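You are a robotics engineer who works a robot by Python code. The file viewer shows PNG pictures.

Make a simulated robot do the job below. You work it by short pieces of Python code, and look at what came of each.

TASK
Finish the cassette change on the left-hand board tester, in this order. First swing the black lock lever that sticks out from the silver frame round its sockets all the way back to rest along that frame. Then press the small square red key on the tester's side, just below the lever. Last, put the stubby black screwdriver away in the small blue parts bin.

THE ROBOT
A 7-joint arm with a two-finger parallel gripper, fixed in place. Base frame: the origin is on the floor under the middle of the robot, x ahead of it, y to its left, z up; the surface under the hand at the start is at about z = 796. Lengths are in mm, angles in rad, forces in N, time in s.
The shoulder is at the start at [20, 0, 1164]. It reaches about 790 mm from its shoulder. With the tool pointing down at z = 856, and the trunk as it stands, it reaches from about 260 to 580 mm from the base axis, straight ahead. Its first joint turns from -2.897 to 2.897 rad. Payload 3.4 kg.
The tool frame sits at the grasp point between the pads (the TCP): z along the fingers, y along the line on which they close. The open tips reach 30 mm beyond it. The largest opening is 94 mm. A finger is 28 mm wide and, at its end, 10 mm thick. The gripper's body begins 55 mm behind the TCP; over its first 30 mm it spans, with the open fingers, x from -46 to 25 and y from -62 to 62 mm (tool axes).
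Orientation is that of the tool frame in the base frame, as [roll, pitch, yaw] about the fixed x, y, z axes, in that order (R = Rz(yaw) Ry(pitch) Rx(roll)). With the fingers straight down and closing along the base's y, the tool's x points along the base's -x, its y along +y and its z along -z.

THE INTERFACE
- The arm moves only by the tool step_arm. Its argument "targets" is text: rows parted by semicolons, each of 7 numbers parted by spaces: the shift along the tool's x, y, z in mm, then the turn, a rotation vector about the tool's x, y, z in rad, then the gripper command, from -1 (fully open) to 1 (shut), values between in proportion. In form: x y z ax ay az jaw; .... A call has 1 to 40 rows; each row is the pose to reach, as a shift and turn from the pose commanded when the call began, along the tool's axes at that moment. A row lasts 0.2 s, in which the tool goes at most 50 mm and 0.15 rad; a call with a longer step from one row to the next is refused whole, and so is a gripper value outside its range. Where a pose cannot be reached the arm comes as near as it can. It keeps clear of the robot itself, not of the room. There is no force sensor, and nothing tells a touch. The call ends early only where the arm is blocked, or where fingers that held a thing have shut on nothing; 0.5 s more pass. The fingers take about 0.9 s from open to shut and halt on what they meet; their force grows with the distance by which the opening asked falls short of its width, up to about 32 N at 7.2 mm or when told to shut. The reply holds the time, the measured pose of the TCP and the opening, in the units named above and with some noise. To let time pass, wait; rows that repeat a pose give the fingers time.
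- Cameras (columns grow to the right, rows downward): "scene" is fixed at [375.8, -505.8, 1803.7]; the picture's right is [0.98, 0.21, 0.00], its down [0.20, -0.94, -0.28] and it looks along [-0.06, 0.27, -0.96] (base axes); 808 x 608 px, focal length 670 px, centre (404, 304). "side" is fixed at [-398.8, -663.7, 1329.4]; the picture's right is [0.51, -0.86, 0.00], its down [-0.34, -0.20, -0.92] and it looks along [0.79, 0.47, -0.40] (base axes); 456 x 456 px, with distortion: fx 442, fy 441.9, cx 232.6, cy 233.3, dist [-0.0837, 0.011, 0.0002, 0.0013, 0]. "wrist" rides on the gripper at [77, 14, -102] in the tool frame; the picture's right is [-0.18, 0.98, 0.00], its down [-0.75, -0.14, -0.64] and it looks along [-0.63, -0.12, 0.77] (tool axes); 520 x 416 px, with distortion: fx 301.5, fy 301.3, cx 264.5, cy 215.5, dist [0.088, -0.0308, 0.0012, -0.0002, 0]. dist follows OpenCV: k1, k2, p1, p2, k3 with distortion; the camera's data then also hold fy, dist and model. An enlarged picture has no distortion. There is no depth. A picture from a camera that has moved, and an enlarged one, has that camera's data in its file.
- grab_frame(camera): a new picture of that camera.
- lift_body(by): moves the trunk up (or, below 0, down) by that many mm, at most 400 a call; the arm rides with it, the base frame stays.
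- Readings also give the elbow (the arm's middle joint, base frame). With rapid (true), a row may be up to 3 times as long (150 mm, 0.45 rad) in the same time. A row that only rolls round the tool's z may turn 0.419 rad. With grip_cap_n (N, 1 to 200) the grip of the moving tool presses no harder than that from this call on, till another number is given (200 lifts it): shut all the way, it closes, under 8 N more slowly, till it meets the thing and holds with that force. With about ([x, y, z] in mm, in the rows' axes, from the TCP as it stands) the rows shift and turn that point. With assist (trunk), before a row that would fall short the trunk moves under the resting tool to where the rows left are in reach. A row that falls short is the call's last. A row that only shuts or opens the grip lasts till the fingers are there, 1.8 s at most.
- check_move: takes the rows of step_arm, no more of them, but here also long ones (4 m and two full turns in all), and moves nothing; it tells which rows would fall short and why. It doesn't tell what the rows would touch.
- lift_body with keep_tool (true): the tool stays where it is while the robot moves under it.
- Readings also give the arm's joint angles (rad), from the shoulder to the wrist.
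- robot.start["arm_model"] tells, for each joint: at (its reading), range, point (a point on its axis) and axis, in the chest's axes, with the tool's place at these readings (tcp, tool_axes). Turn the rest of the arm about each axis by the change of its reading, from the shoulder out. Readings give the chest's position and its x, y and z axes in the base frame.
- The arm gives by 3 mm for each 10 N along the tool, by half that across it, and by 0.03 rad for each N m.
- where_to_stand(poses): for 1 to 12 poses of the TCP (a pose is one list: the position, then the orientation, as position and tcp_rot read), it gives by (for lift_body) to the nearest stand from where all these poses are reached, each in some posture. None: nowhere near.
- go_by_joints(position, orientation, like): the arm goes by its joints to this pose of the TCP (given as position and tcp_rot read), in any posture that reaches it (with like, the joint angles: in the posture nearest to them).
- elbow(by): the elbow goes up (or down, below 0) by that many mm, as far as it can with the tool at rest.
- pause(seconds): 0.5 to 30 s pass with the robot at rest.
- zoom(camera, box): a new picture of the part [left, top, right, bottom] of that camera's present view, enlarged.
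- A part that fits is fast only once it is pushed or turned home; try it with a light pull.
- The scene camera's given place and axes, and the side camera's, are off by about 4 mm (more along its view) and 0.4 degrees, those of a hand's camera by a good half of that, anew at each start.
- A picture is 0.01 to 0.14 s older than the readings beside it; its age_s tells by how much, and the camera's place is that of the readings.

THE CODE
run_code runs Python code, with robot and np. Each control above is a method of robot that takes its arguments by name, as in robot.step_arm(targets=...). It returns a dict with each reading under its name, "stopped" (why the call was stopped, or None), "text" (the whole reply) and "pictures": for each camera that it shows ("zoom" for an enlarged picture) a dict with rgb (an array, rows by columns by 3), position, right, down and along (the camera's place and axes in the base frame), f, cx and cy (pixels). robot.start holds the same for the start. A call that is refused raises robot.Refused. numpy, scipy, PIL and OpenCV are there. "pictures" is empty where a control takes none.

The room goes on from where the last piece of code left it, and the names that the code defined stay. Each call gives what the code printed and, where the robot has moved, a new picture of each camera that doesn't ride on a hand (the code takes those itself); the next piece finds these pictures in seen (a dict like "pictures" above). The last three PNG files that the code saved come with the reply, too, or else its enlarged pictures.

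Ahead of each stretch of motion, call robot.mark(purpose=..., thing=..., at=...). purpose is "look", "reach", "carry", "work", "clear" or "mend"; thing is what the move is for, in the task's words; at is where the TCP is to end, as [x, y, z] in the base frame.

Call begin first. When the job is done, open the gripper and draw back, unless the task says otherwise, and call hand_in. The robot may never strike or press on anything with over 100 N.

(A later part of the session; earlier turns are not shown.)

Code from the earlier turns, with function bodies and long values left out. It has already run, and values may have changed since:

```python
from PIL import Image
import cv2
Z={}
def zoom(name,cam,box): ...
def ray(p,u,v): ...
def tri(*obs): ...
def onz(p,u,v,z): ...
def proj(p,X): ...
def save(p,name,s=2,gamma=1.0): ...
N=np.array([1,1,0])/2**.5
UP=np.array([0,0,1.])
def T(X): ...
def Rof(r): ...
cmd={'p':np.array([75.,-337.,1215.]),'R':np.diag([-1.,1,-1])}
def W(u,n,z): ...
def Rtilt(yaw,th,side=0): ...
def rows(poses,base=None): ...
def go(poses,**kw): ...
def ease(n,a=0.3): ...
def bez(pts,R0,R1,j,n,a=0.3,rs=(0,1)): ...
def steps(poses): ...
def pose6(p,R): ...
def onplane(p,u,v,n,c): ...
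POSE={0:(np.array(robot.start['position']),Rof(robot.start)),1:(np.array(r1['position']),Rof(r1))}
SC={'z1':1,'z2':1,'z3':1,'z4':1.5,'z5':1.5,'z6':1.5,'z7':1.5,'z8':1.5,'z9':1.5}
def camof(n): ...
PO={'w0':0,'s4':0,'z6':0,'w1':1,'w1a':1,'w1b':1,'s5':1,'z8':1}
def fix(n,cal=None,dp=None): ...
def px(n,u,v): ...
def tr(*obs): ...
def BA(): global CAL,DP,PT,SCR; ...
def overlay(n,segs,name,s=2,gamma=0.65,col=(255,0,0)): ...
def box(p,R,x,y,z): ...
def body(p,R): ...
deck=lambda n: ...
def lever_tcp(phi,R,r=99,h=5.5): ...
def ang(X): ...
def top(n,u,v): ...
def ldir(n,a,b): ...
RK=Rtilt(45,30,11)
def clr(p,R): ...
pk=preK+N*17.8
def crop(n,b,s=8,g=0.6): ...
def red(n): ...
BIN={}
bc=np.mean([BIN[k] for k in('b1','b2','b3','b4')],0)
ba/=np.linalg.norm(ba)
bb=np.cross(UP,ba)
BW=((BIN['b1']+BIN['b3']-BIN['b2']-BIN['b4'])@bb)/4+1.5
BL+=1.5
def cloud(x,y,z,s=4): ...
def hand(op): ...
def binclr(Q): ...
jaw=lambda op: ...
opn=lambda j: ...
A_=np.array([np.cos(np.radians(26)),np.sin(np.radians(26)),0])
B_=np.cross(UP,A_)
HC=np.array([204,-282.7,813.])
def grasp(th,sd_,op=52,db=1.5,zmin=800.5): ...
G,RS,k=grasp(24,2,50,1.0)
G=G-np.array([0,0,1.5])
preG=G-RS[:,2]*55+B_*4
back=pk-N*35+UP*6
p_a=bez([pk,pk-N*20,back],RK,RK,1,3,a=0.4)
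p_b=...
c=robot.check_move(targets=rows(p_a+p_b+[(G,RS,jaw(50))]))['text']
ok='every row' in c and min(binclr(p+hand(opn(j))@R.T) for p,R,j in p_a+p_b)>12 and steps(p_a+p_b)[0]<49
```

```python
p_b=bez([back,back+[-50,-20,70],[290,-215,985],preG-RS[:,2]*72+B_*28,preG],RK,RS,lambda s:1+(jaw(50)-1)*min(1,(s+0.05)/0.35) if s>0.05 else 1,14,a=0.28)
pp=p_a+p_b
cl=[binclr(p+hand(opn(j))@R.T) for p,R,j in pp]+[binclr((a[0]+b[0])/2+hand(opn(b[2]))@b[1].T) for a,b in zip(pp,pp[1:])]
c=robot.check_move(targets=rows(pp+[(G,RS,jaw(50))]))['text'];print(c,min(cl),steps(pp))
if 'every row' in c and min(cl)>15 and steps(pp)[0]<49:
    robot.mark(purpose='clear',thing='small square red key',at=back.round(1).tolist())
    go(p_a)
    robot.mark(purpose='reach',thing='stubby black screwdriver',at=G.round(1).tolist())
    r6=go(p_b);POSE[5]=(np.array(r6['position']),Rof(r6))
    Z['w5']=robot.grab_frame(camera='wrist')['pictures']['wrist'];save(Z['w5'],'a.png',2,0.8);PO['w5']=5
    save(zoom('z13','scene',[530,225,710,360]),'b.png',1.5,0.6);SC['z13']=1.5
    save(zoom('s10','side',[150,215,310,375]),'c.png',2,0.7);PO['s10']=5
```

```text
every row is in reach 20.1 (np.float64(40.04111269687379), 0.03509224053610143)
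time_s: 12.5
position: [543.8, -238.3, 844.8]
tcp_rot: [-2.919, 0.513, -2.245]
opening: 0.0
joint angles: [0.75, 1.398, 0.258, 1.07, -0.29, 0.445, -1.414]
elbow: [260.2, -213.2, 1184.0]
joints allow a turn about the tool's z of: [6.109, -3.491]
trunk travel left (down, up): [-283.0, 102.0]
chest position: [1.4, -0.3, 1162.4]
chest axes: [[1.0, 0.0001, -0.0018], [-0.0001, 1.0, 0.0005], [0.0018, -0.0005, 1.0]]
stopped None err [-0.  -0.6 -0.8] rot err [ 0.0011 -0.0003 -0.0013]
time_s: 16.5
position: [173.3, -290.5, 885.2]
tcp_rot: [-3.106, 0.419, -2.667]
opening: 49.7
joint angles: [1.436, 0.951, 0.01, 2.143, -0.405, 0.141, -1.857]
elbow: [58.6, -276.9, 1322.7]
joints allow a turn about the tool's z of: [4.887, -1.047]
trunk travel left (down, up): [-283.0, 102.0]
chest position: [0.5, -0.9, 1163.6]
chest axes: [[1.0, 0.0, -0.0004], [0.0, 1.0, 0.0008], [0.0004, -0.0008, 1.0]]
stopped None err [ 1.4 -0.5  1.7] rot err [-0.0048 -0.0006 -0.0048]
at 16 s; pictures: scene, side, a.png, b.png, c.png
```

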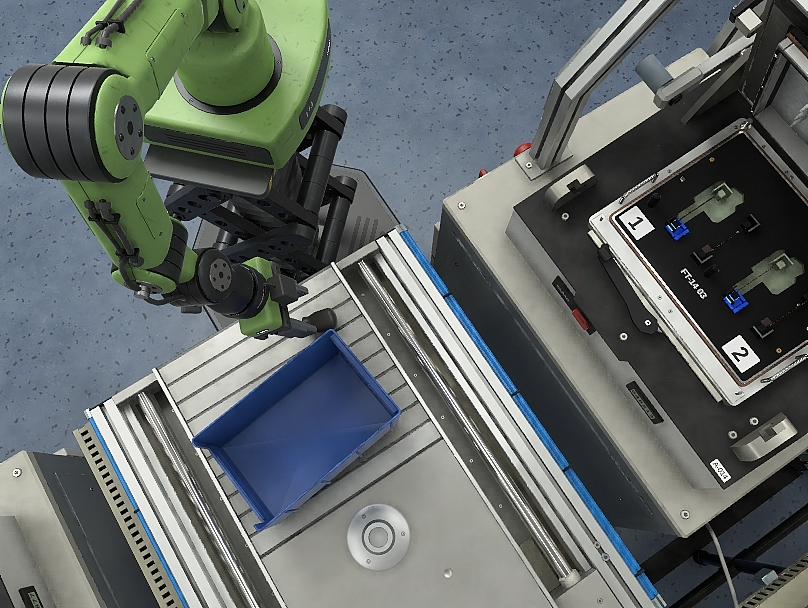

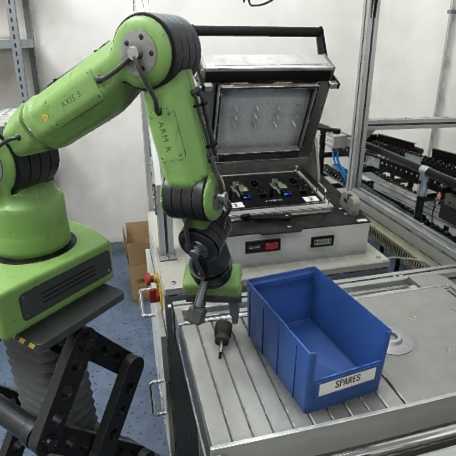

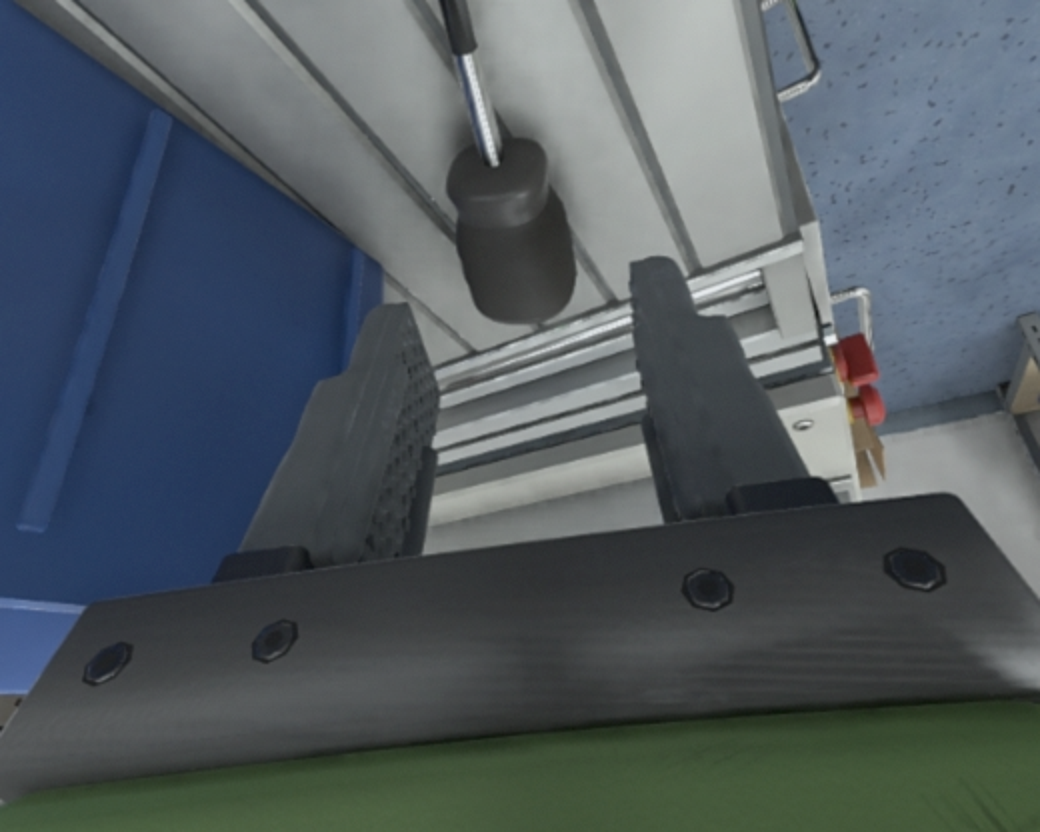

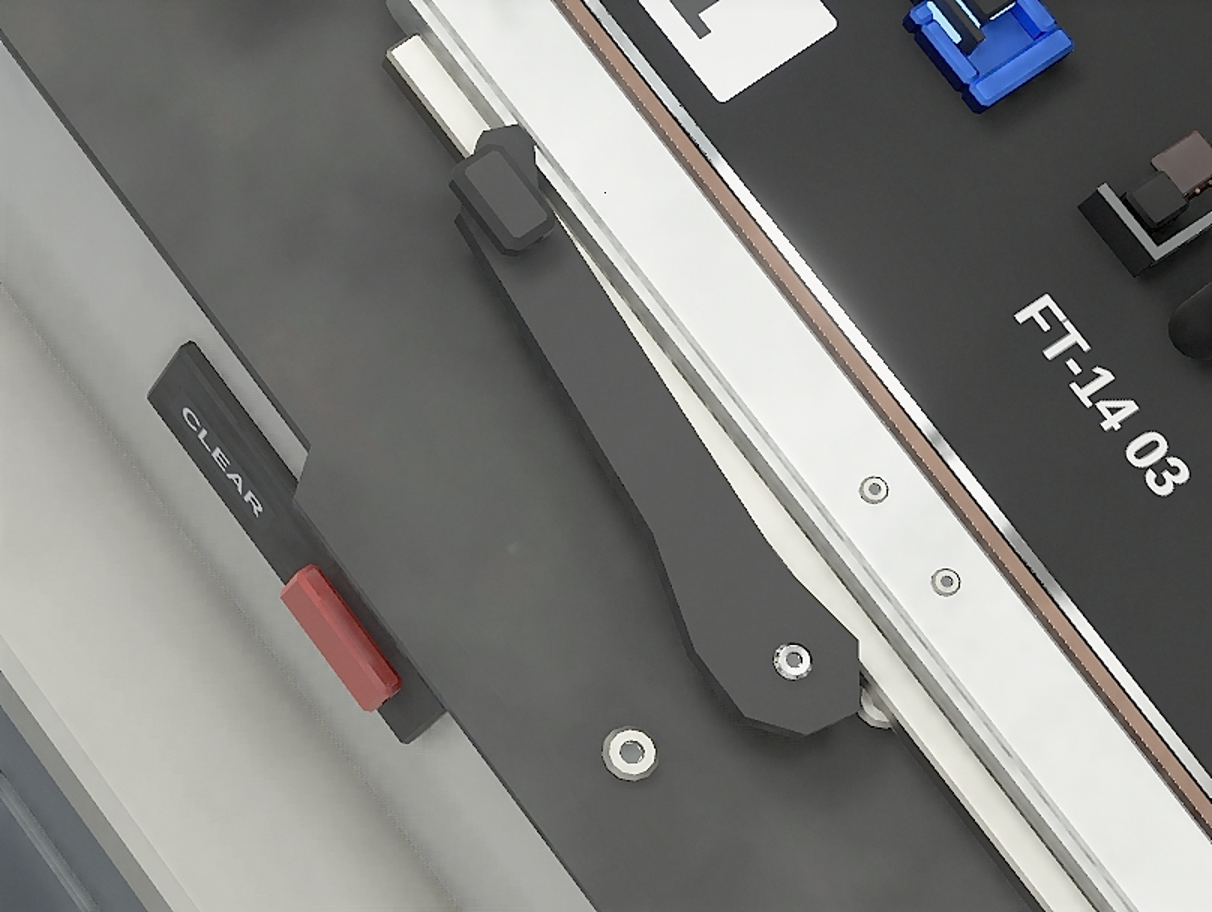

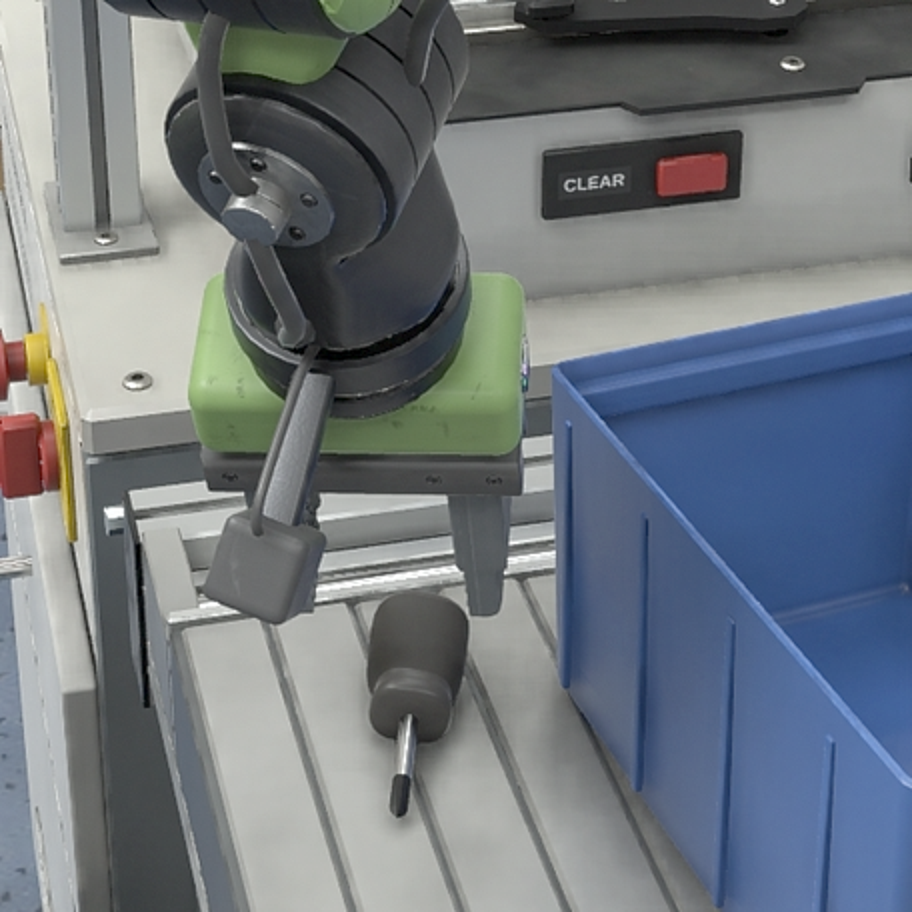

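```python
print('shank',tr(('z7',553,423),('s2',428,503),('w5',493,160)))
print('black',tr(('z7',395,467),('s2',414,628),('w5',463,46)))
print('foot',tr(('s2',757,436),('w5',358,249)),tr(('s2',905,652),('w5',161,112)))
print('groove ends',tr(('s2',131,286),('w5',695,272)),tr(('s2',312,258),('w5',613,303)))
# table height from groove lines
def plane(n,a,b):
    o,d1=ray(fix(n),*px(n,*a));_,d2=ray(fix(n),*px(n,*b));m=np.cross(d1,d2);return m/np.linalg.norm(m),o
for (a,b,c) in [(((0,548),(860,27)),(585,5),(680,238)),(((0,761),(950,179)),(418,5),(600,283))]:
    m,o=plane('z7',*a);print(onplane(fix('w5'),*px('w5',*b),m,o),onplane(fix('w5'),*px('w5',*c),m,o))
for z in (812,815):
    l=onz(fix('w5'),*px('w5',459,255),z);r=onz(fix('w5'),*px('w5',572,238),z);print(l,r,((l+r)/2-HC)@B_,((l+r)/2-HC)@A_,(r-l)@B_)
Rh=np.c_[A_,B_,UP]
overlay('w5',box(HC,Rh,(-15,15),(-17,17),(-15,15))+box(G,RS,(-14,14),(25,35),(0,30))+box(G,RS,(-14,14),(-35,-25),(0,30)),'a.png')
overlay('s2',box(HC,Rh,(-15,15),(-17,17),(-15,15))+box(G,RS,(-14,14),(25,35),(0,30))+box(G,RS,(-14,14),(-35,-25),(0,30)),'b.png')
```

```text
shank (array([ 177.8, -295.2,  809.5]), [0.6, 0.3, 0.4])
black (array([ 153.3, -307.8,  806.8]), [0.5, 0.3, 0.5])
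foot (array([ 227.7, -327.5,  802.9]), [0.4, 0.4]) (array([ 190.4, -374.2,  804.4]), [0.1, 0.1])
groove ends (array([ 215.5, -210.1,  797.9]), [0.3, 0.3]) (array([ 244.8, -228.6,  792.7]), [0.1, 0.1])
[ 142.34222527 -281.85753553  798.54186326] [ 198.76625392 -225.96768248  800.92250849]
[ 151.91094887 -317.65282954  799.03124583] [ 226.45940661 -242.74195075  800.16781704]
[ 211.8 -297.5  812. ] [ 196.4 -265.8  812. ] 0.8998966339352179 0.5501691087584734 35.24268692823538
[ 208.5 -298.1  815. ] [ 193.5 -267.1  815. ] 1.4049928449971183 -2.6525450242186084 34.43818263711034
at 16 s; pictures: a.png, b.png
```

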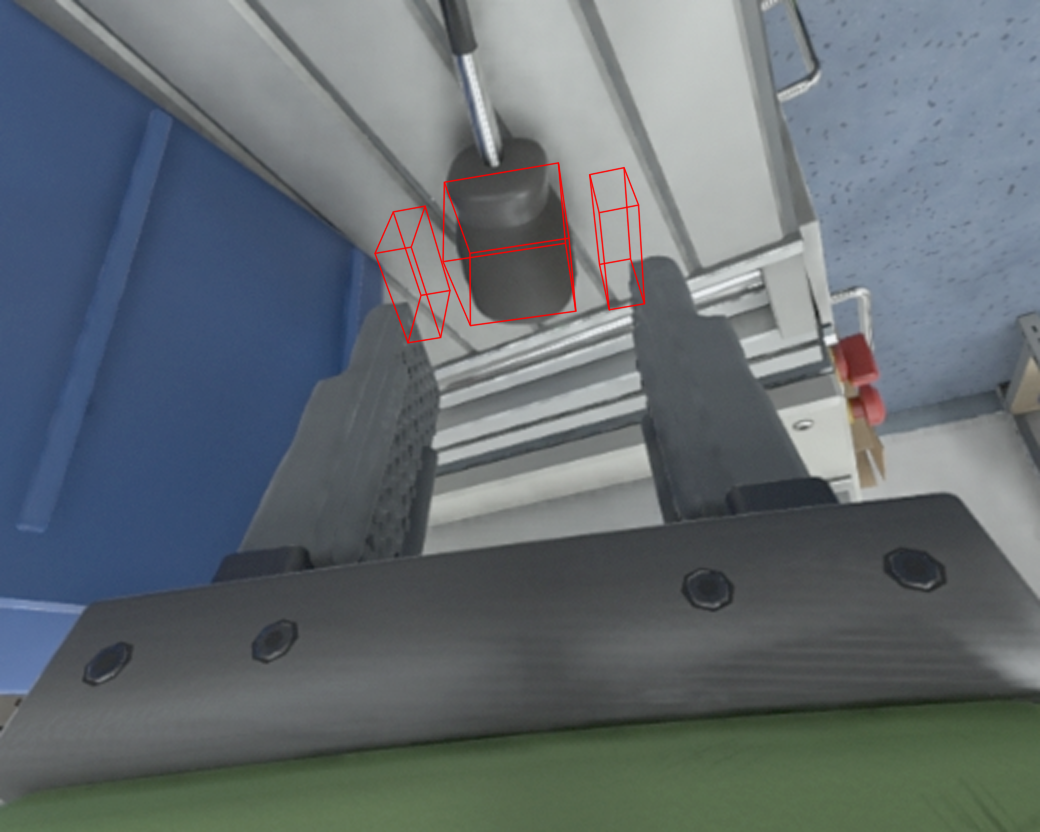

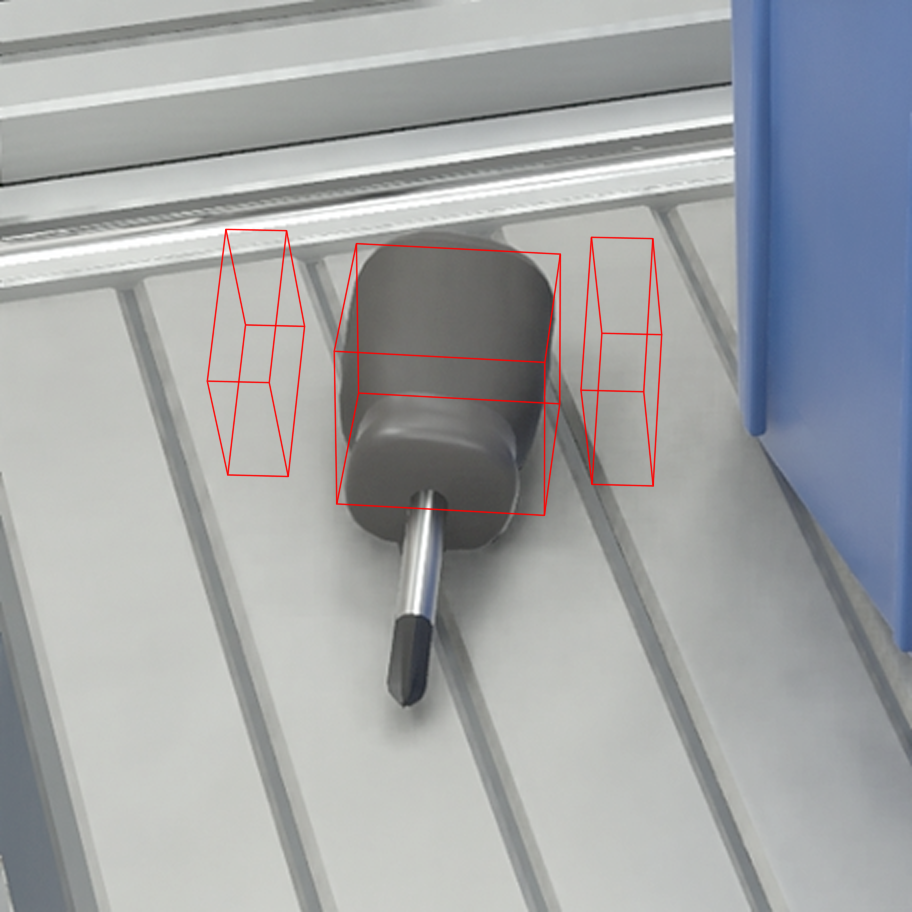

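```python
G2=G+UP*0.5+B_*0.8
robot.mark(purpose='reach',thing='stubby black screwdriver',at=G2.round(1).tolist())
r7=go(bez([cmd['p'],G2-RS[:,2]*20,G2],RS,RS,jaw(50),5,a=0.4)+[(G2,RS,1)])
POSE[6]=(np.array(r7['position']),Rof(r7))
Z['w6']=robot.grab_frame(camera='wrist')['pictures']['wrist'];save(Z['w6'],'a.png',2,0.7);PO['w6']=6
save(zoom('z14','scene',[240,265,380,375]),'b.png',1.5,0.7);SC['z14']=1.5
save(zoom('s11','side',[165,260,285,380]),'c.png',2,0.7)
```

```text
time_s: 18.9
position: [192.6, -284.0, 836.8]
tcp_rot: [-3.104, 0.42, -2.673]
opening: 35.3
joint angles: [1.382, 1.11, 0.026, 2.072, -0.391, 0.035, -1.833]
elbow: [81.1, -299.9, 1274.1]
joints allow a turn about the tool's z of: [4.887, -1.222]
trunk travel left (down, up): [-283.0, 102.0]
chest position: [0.7, -0.9, 1163.6]
chest axes: [[1.0, 0.0, -0.0005], [0.0, 1.0, 0.0007], [0.0005, -0.0007, 1.0]]
stopped None err [-1.5  0.7  3. ] rot err [-0.0003 -0.0014  0.0007]
at 19 s; pictures: scene, side, a.png, b.png, c.png
```

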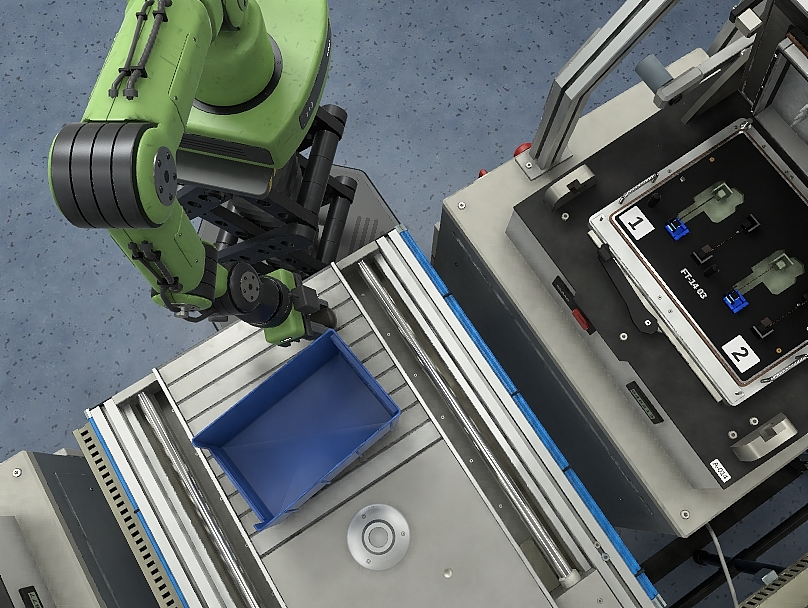

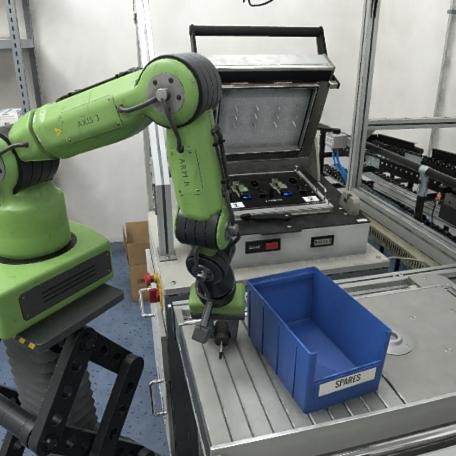

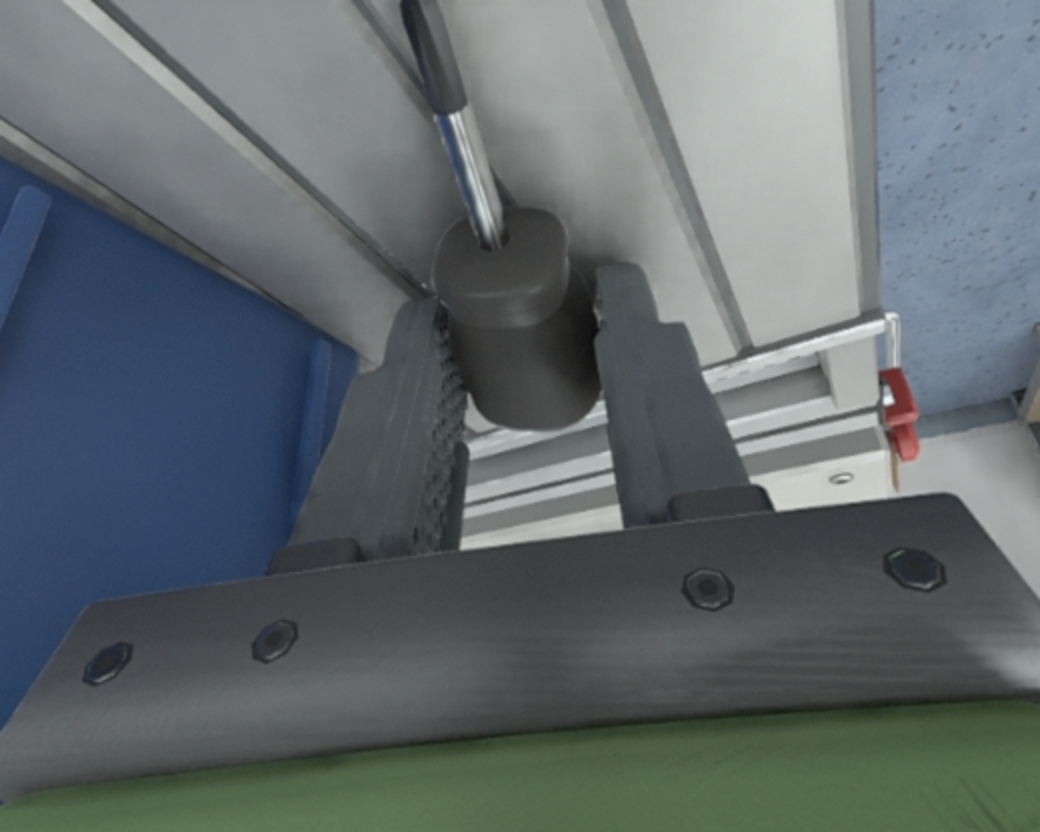

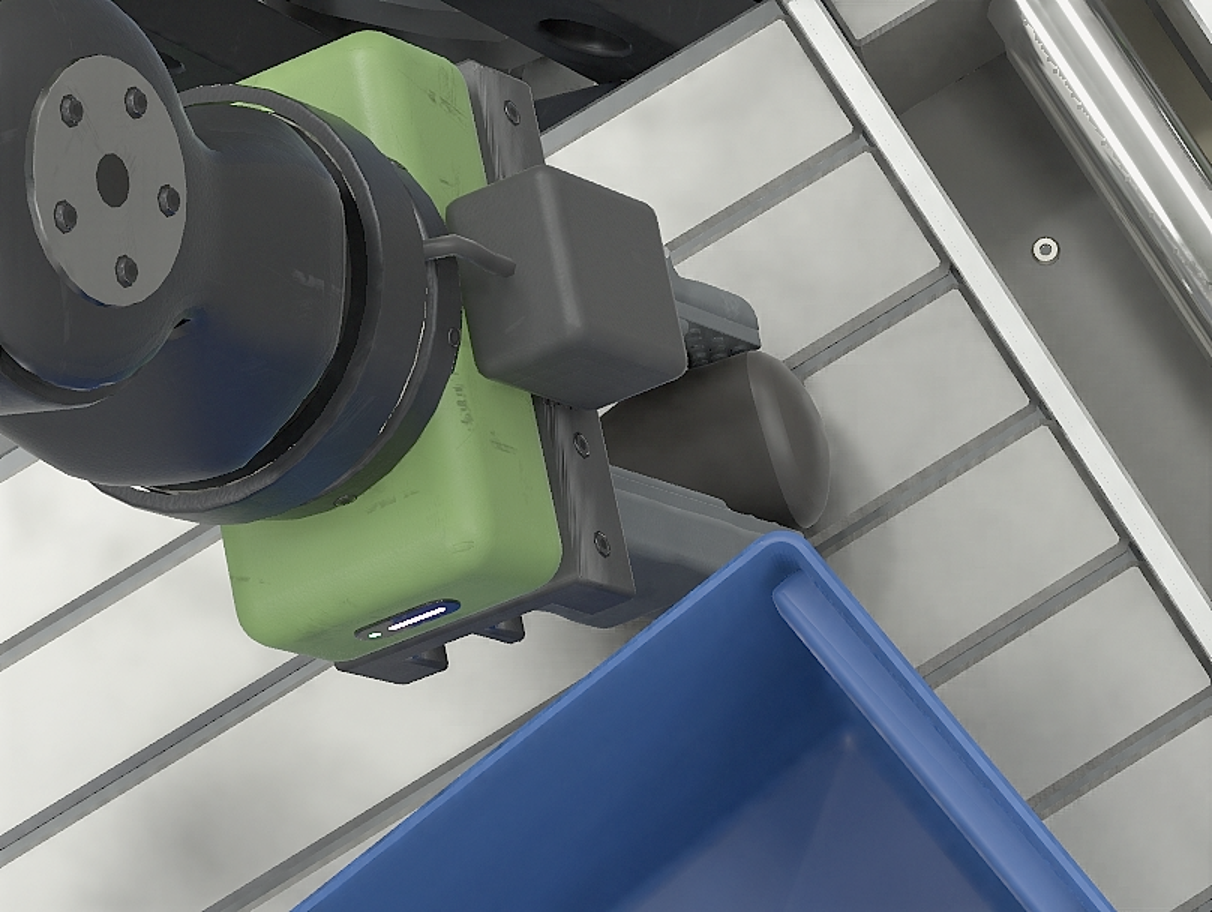

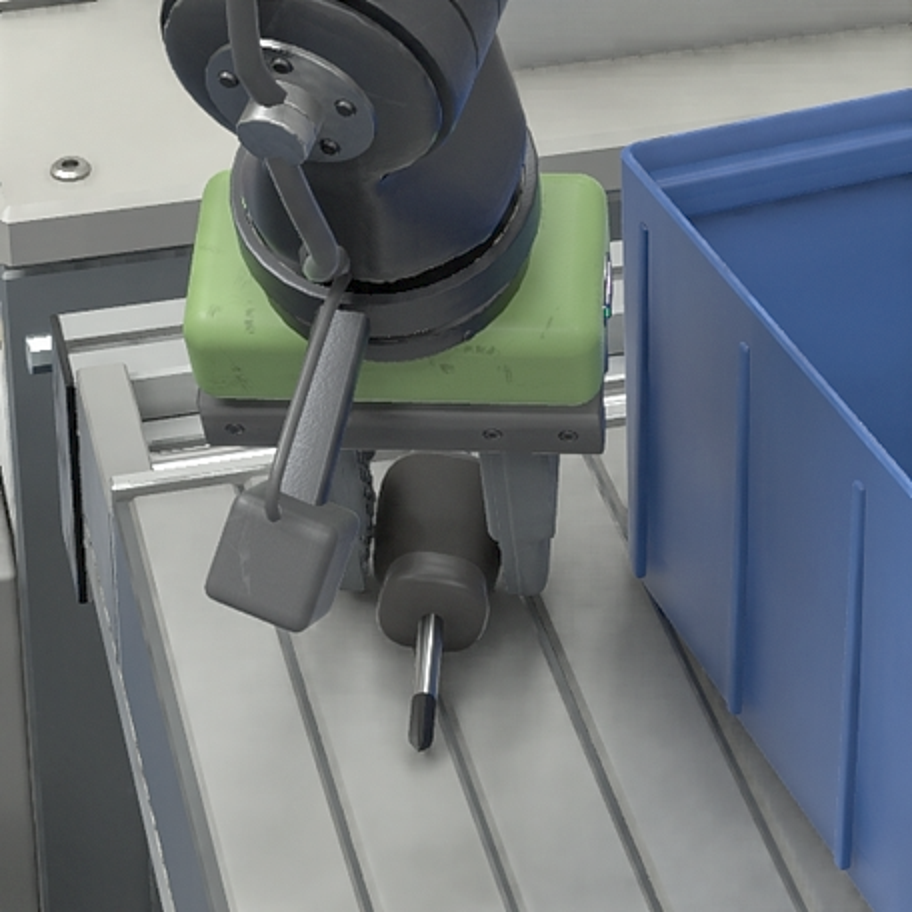

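```python
p6,R6=POSE[6]
SDc=np.vstack([cloud((-30,25),(-17,17),(-16,17)),cloud((-73,-30),(-3,3),(-11,0))])@Rh.T+HC+B_*2
SDt=(SDc-p6)@R6;hc_t=R6.T@(HC+B_*2-p6);print(hc_t)
RP=Rtilt(52.3,24,1)
hcP=bc+38*ba;hcP[2]=813+4
PL=hcP-RP@hc_t;PL-=bb*((PL-80*RP[:,2]-bc)@bb)
over=PL+UP*105-ba*12
print(PL,over,binclr(PL+np.vstack([hand(56),SDt])@RP.T))
up1=G2-RS[:,2]*60+UP*130+B_*18
carry=bez([G2,G2-RS[:,2]*90+B_*8,up1+UP*15,over+UP*115+bb*20,over+UP*70,over],RS,RP,1,15,a=0.25,rs=(0.1,0.8))
M=np.vstack([hand(35),SDt])
for p,R,j in carry: print(p.round(0),binclr(p+M@R.T))
c=robot.check_move(targets=rows(carry+[(PL,RP,1)]))['text'];print(c,steps(carry))
cl=[binclr((a[0]+b[0])/2+M@b[1].T) for a,b in zip(carry,carry[1:])];print(cl)
```

```text
[-0.14558404 -1.00546318 26.18667321]
[ 242.97413816 -430.545471    840.84231972] [ 235.63041612 -440.03597923  945.84231972] 4.7
[ 192. -285.  839.] 12.1
[ 186. -286.  855.] 16.1
[ 179. -288.  879.] 24.8
[ 175. -291.  906.] 26.5
[ 174. -298.  934.] 24.1
[ 176. -309.  961.] 22.9
[ 181. -324.  984.] 25.4
[ 189. -344. 1004.] 41.4
[ 199. -367. 1016.] 54.5
[ 211. -393. 1021.] 59.6
[ 223. -417. 1013.] 60.3
[ 231. -434.  992.] 52.2
[ 235. -439.  968.] 44.4
[ 236. -440.  952.] 41.0
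[ 236. -440.  946.] 40.8
every row is in reach (np.float64(28.66421648978087), 0.07919319377515006)
[np.float64(14.1), np.float64(19.2), np.float64(25.8), np.float64(25.6), np.float64(21.6), np.float64(21.5), np.float64(32.3), np.float64(47.9), np.float64(56.9), np.float64(58.6), np.float64(55.2), np.float64(47.3), np.float64(41.9), np.float64(41.0)]
at 19 s; pictures: scene, side
```

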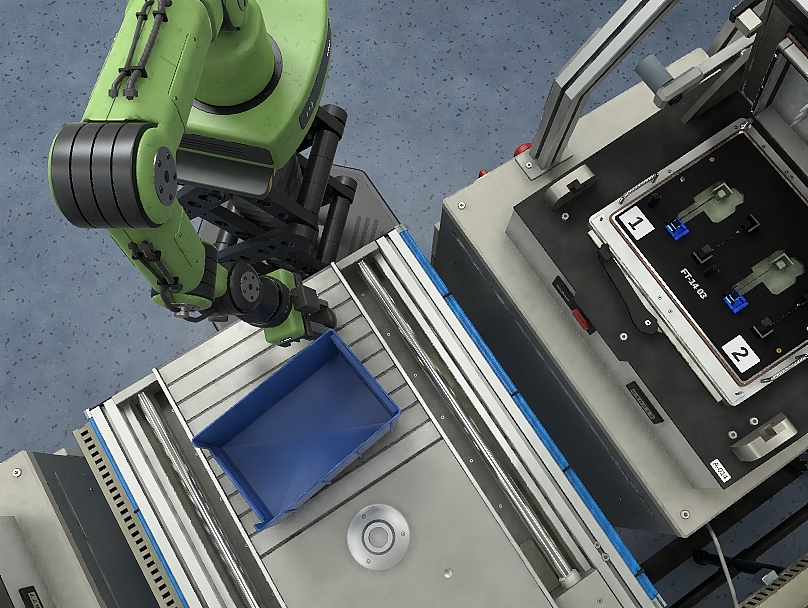

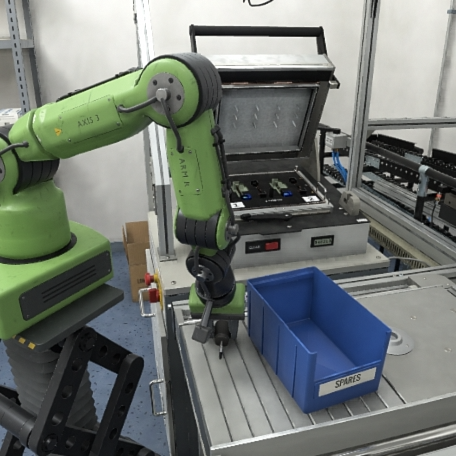

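```python
print('lip',tr(('z3',190,395),('w0',294,196)),onplane(fix('s3'),*px('s3',830,881),ba,bc-ba*(BL-2)))
RP=Rtilt(52.3,20,1)
hcP=bc+45*ba;hcP[2]=813+4
PL=hcP-RP@hc_t;PL-=bb*((PL-80*RP[:,2]-bc)@bb)
over=PL+UP*95-ba*12
print(PL,over,binclr(PL+np.vstack([hand(56),SDt])@RP.T))
carry=bez([G2,G2-RS[:,2]*90+B_*8,up1+UP*15,over+UP*110+bb*20,over+UP*65,over],RS,RP,1,14,a=0.28,rs=(0.1,0.8))
cl=[binclr(p+M@R.T) for p,R,j in carry]+[binclr((a[0]+b[0])/2+M@b[1].T) for a,b in zip(carry,carry[1:])];print(np.array(cl))
c=robot.check_move(targets=rows(carry+[(PL,RP,1)]))['text'];print(c,steps(carry))
if 'every row' in c and min(cl)>11:
    robot.mark(purpose='carry',thing='stubby black screwdriver',at=PL.round(1).tolist())
    r8=go(carry);POSE[7]=(np.array(r8['position']),Rof(r8))
    Z['w7']=robot.grab_frame(camera='wrist')['pictures']['wrist'];save(Z['w7'],'a.png',2,0.7);PO['w7']=7
    save(zoom('z15','scene',[170,300,420,550]),'b.png',1.5,0.7);SC['z15']=1.5
    save(zoom('s12','side',[215,215,415,415]),'c.png',2,0.7)
```

```text
lip (array([ 114. , -503.9,  895.7]), [0.0, 0.0]) [ 196.8237171  -574.74035385  867.73663668]
[ 248.32396555 -423.6961953   841.53634291] [ 240.98024351 -433.18670353  936.53634291] 18.6
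[12.1 16.3 25.1 26.5 23.  20.2 26.6 41.4 47.3 48.7 45.6 42.7 39.8 37.7
 14.2 19.7 26.  25.2 21.1 20.2 33.4 44.1 45.9 46.5 42.7 41.7 38.7]
every row is in reach (np.float64(30.581755857935182), 0.08841075475996564)
time_s: 22.1
position: [241.1, -432.9, 937.2]
tcp_rot: [-3.127, 0.351, -2.224]
opening: 35.2
joint angles: [1.318, 1.129, 0.079, 1.176, -0.412, 0.993, -1.864]
elbow: [97.5, -291.8, 1270.6]
joints allow a turn about the tool's z of: [6.109, -1.92]
trunk travel left (down, up): [-283.0, 102.0]
chest position: [1.0, -1.4, 1164.1]
chest axes: [[1.0, 0.0, -0.0008], [0.0, 1.0, 0.0012], [0.0008, -0.0012, 1.0]]
stopped None err [0.1 0.3 0.7] rot err [-0.0034 -0.002   0.0015]
at 22 s; pictures: scene, side, a.png, b.png, c.png
```

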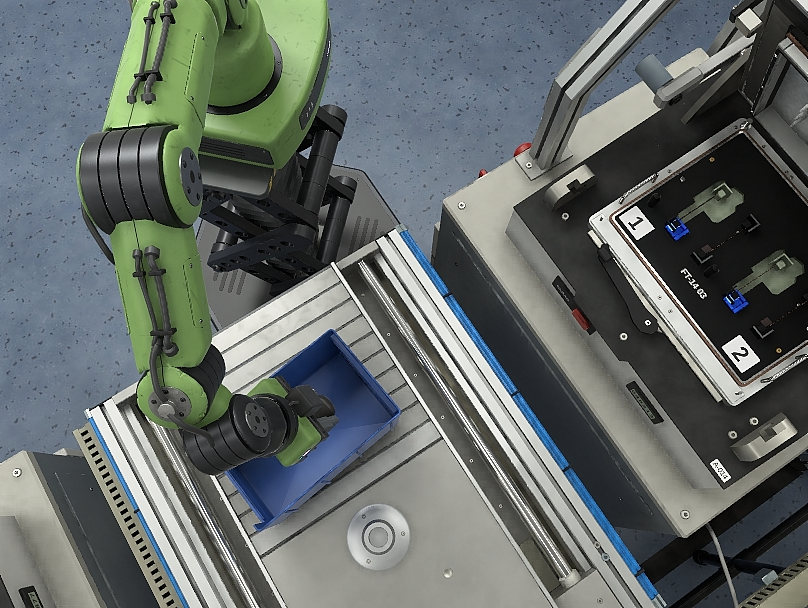

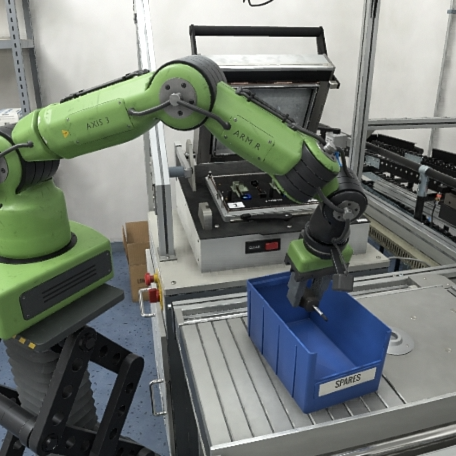

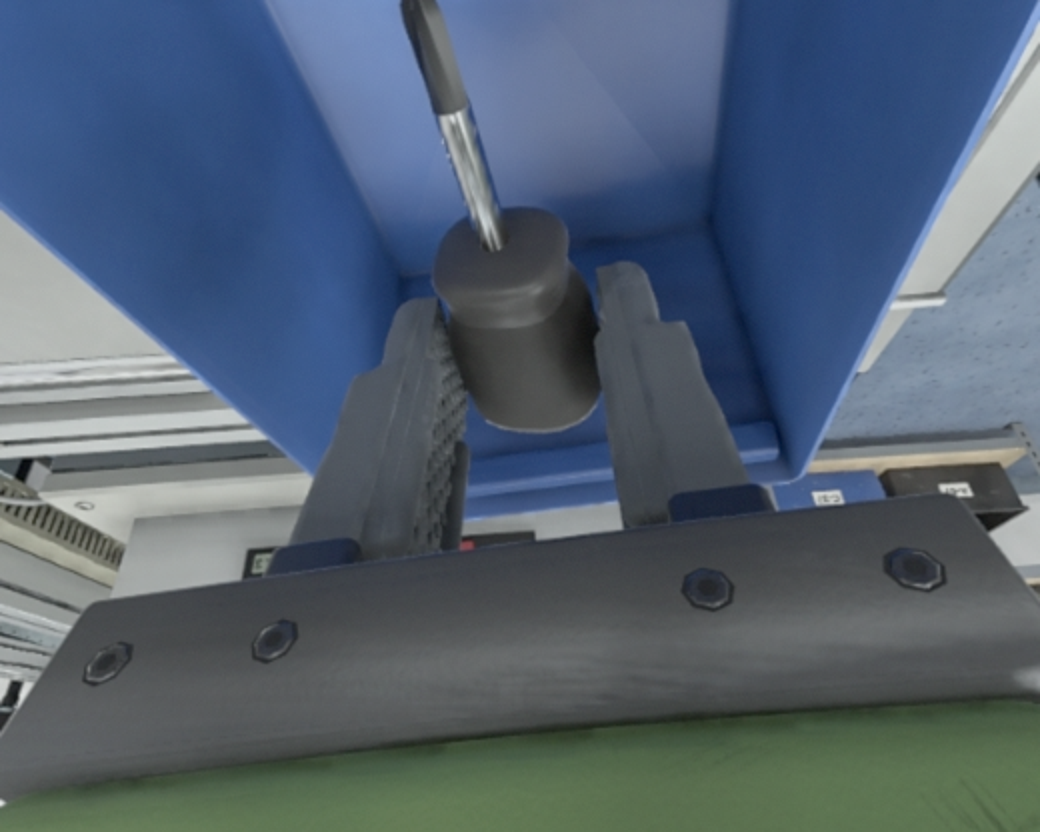

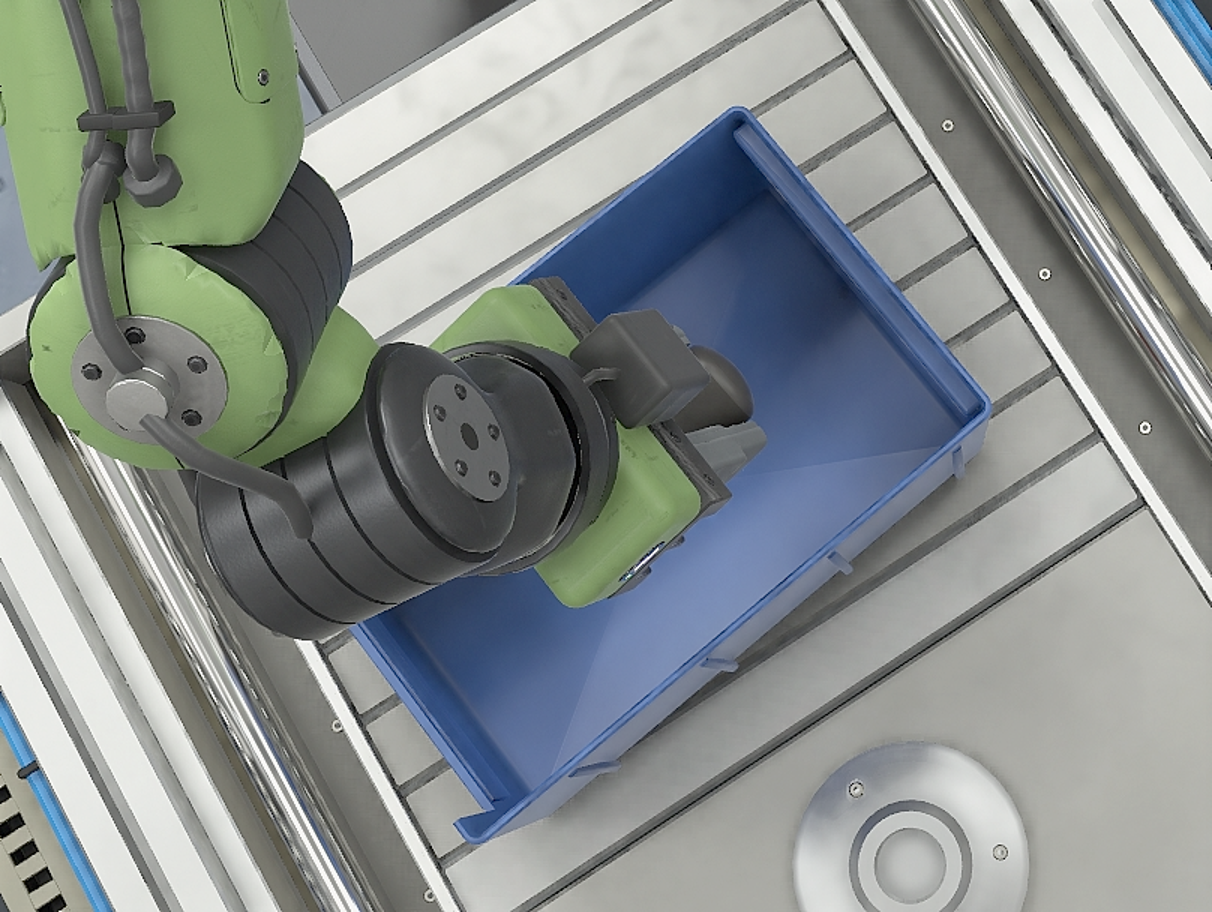

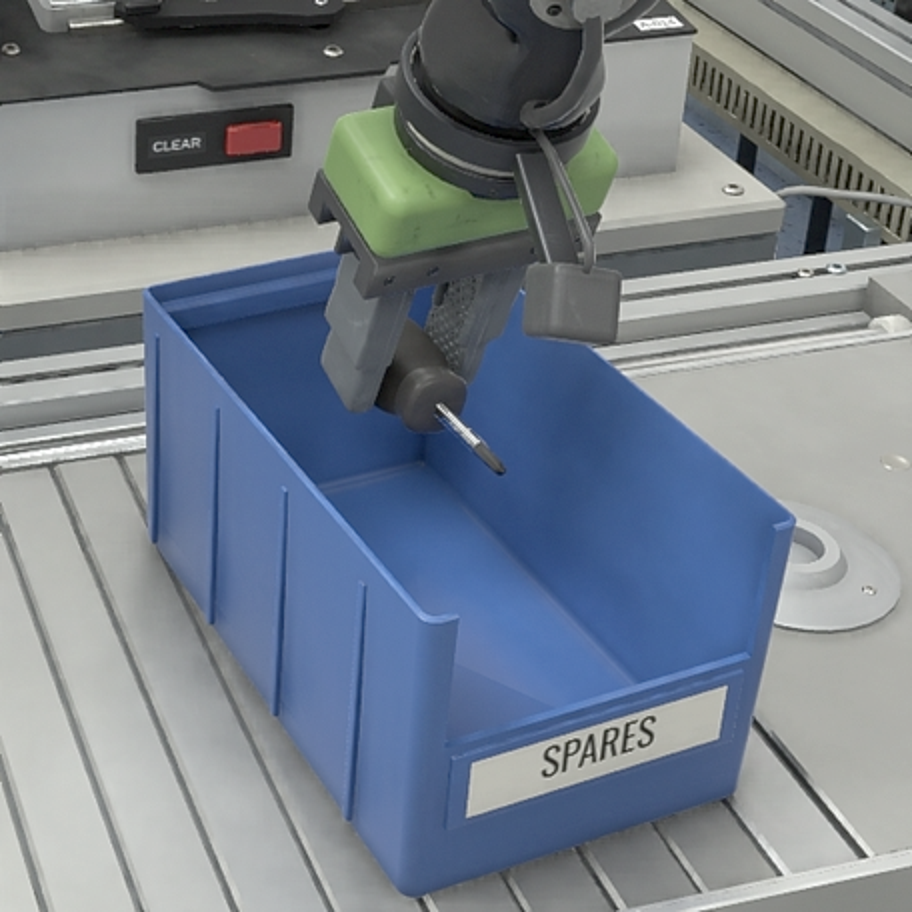

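```python
print('f2',tr(('w7',401,277),('s12',424,461)),tr(('w7',401,277),('s12',424,461),('w0',510,379)))
print('f1',tr(('w7',712,225),('z15',769,186)))
m,o=plane('s12',(440,478),(630,680))
for uv in[(385,245),(330,130),(275,15)]: print(onplane(fix('w7'),*px('w7',*uv),m,o).round(1))
print('lip',onplane(fix('s12'),*px('s12',600,697),ba,bc-ba*(BL-3)).round(1),'foot',onplane(fix('s12'),*px('s12',570,848),ba,bc-ba*(BL-2)).round(1))
print('tip in hand',POSE[7][1].T@(tr(('w7',458,108),('s12',478,446))[0]-POSE[7][0]))
```

```text
f2 (array([ 347.5, -405.4,  803.5]), [0.2, 0.2]) (array([ 347. , -406.1,  804.7]), [0.5, 0.7, 1.1])
f1 (array([ 239.4, -320.3,  803.6]), [0.2, 0.2])
[ 336.1 -420.1  803.4]
[ 302.8 -460.9  804.4]
[ 280.  -488.7  805.1]
lip [ 155.2 -541.3  867.3] foot [ 150.7 -539.   801.8]
tip in hand [53.82992996 -1.40832296  6.82753742]
at 22 s; pictures: none, as the robot has not moved
```

```python
PL2=PL+UP*0.5
robot.mark(purpose='carry',thing='stubby black screwdriver',at=PL2.round(1).tolist())
r9=go(bez([cmd['p'],PL2+UP*40,PL2],RP,RP,1,6,a=0.45))
if not r9['stopped'] and np.linalg.norm(np.array(r9['position'])-PL2)<6:
    robot.mark(purpose='clear',thing='stubby black screwdriver',at=PL2.round(1).tolist())
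    r10=go([(PL2,RP,jaw(58))])
Z['w8']=robot.grab_frame(camera='wrist')['pictures']['wrist'];save(Z['w8'],'a.png',2,0.7)
save(zoom('z16','scene',[170,300,420,550]),'b.png',1.5,0.7)
```

```text
time_s: 23.7
position: [248.5, -422.9, 841.9]
tcp_rot: [-3.127, 0.348, -2.224]
opening: 35.2
joint angles: [1.276, 1.333, 0.035, 1.112, -0.398, 0.846, -1.901]
elbow: [113.5, -307.5, 1207.0]
joints allow a turn about the tool's z of: [6.283, -2.094]
trunk travel left (down, up): [-283.0, 102.0]
chest position: [1.8, -1.9, 1162.5]
chest axes: [[1.0, 0.0, -0.0009], [0.0, 1.0, 0.0012], [0.0009, -0.0012, 1.0]]
stopped None err [ 0.2  0.8 -0.1] rot err [-0.0034  0.001   0.0015]
time_s: 24.6
position: [248.2, -423.2, 842.3]
tcp_rot: [-3.128, 0.348, -2.224]
opening: 58.3
joint angles: [1.278, 1.335, 0.035, 1.108, -0.398, 0.852, -1.899]
elbow: [113.5, -307.5, 1207.0]
joints allow a turn about the tool's z of: [6.283, -2.094]
trunk travel left (down, up): [-283.0, 102.0]
chest position: [1.7, -1.9, 1162.5]
chest axes: [[1.0, 0.0, -0.0008], [0.0, 1.0, 0.0012], [0.0008, -0.0012, 1.0]]
stopped None err [-0.1  0.5  0.3] rot err [-0.0044  0.001   0.0015]
at 25 s; pictures: scene, side, a.png, b.png
```

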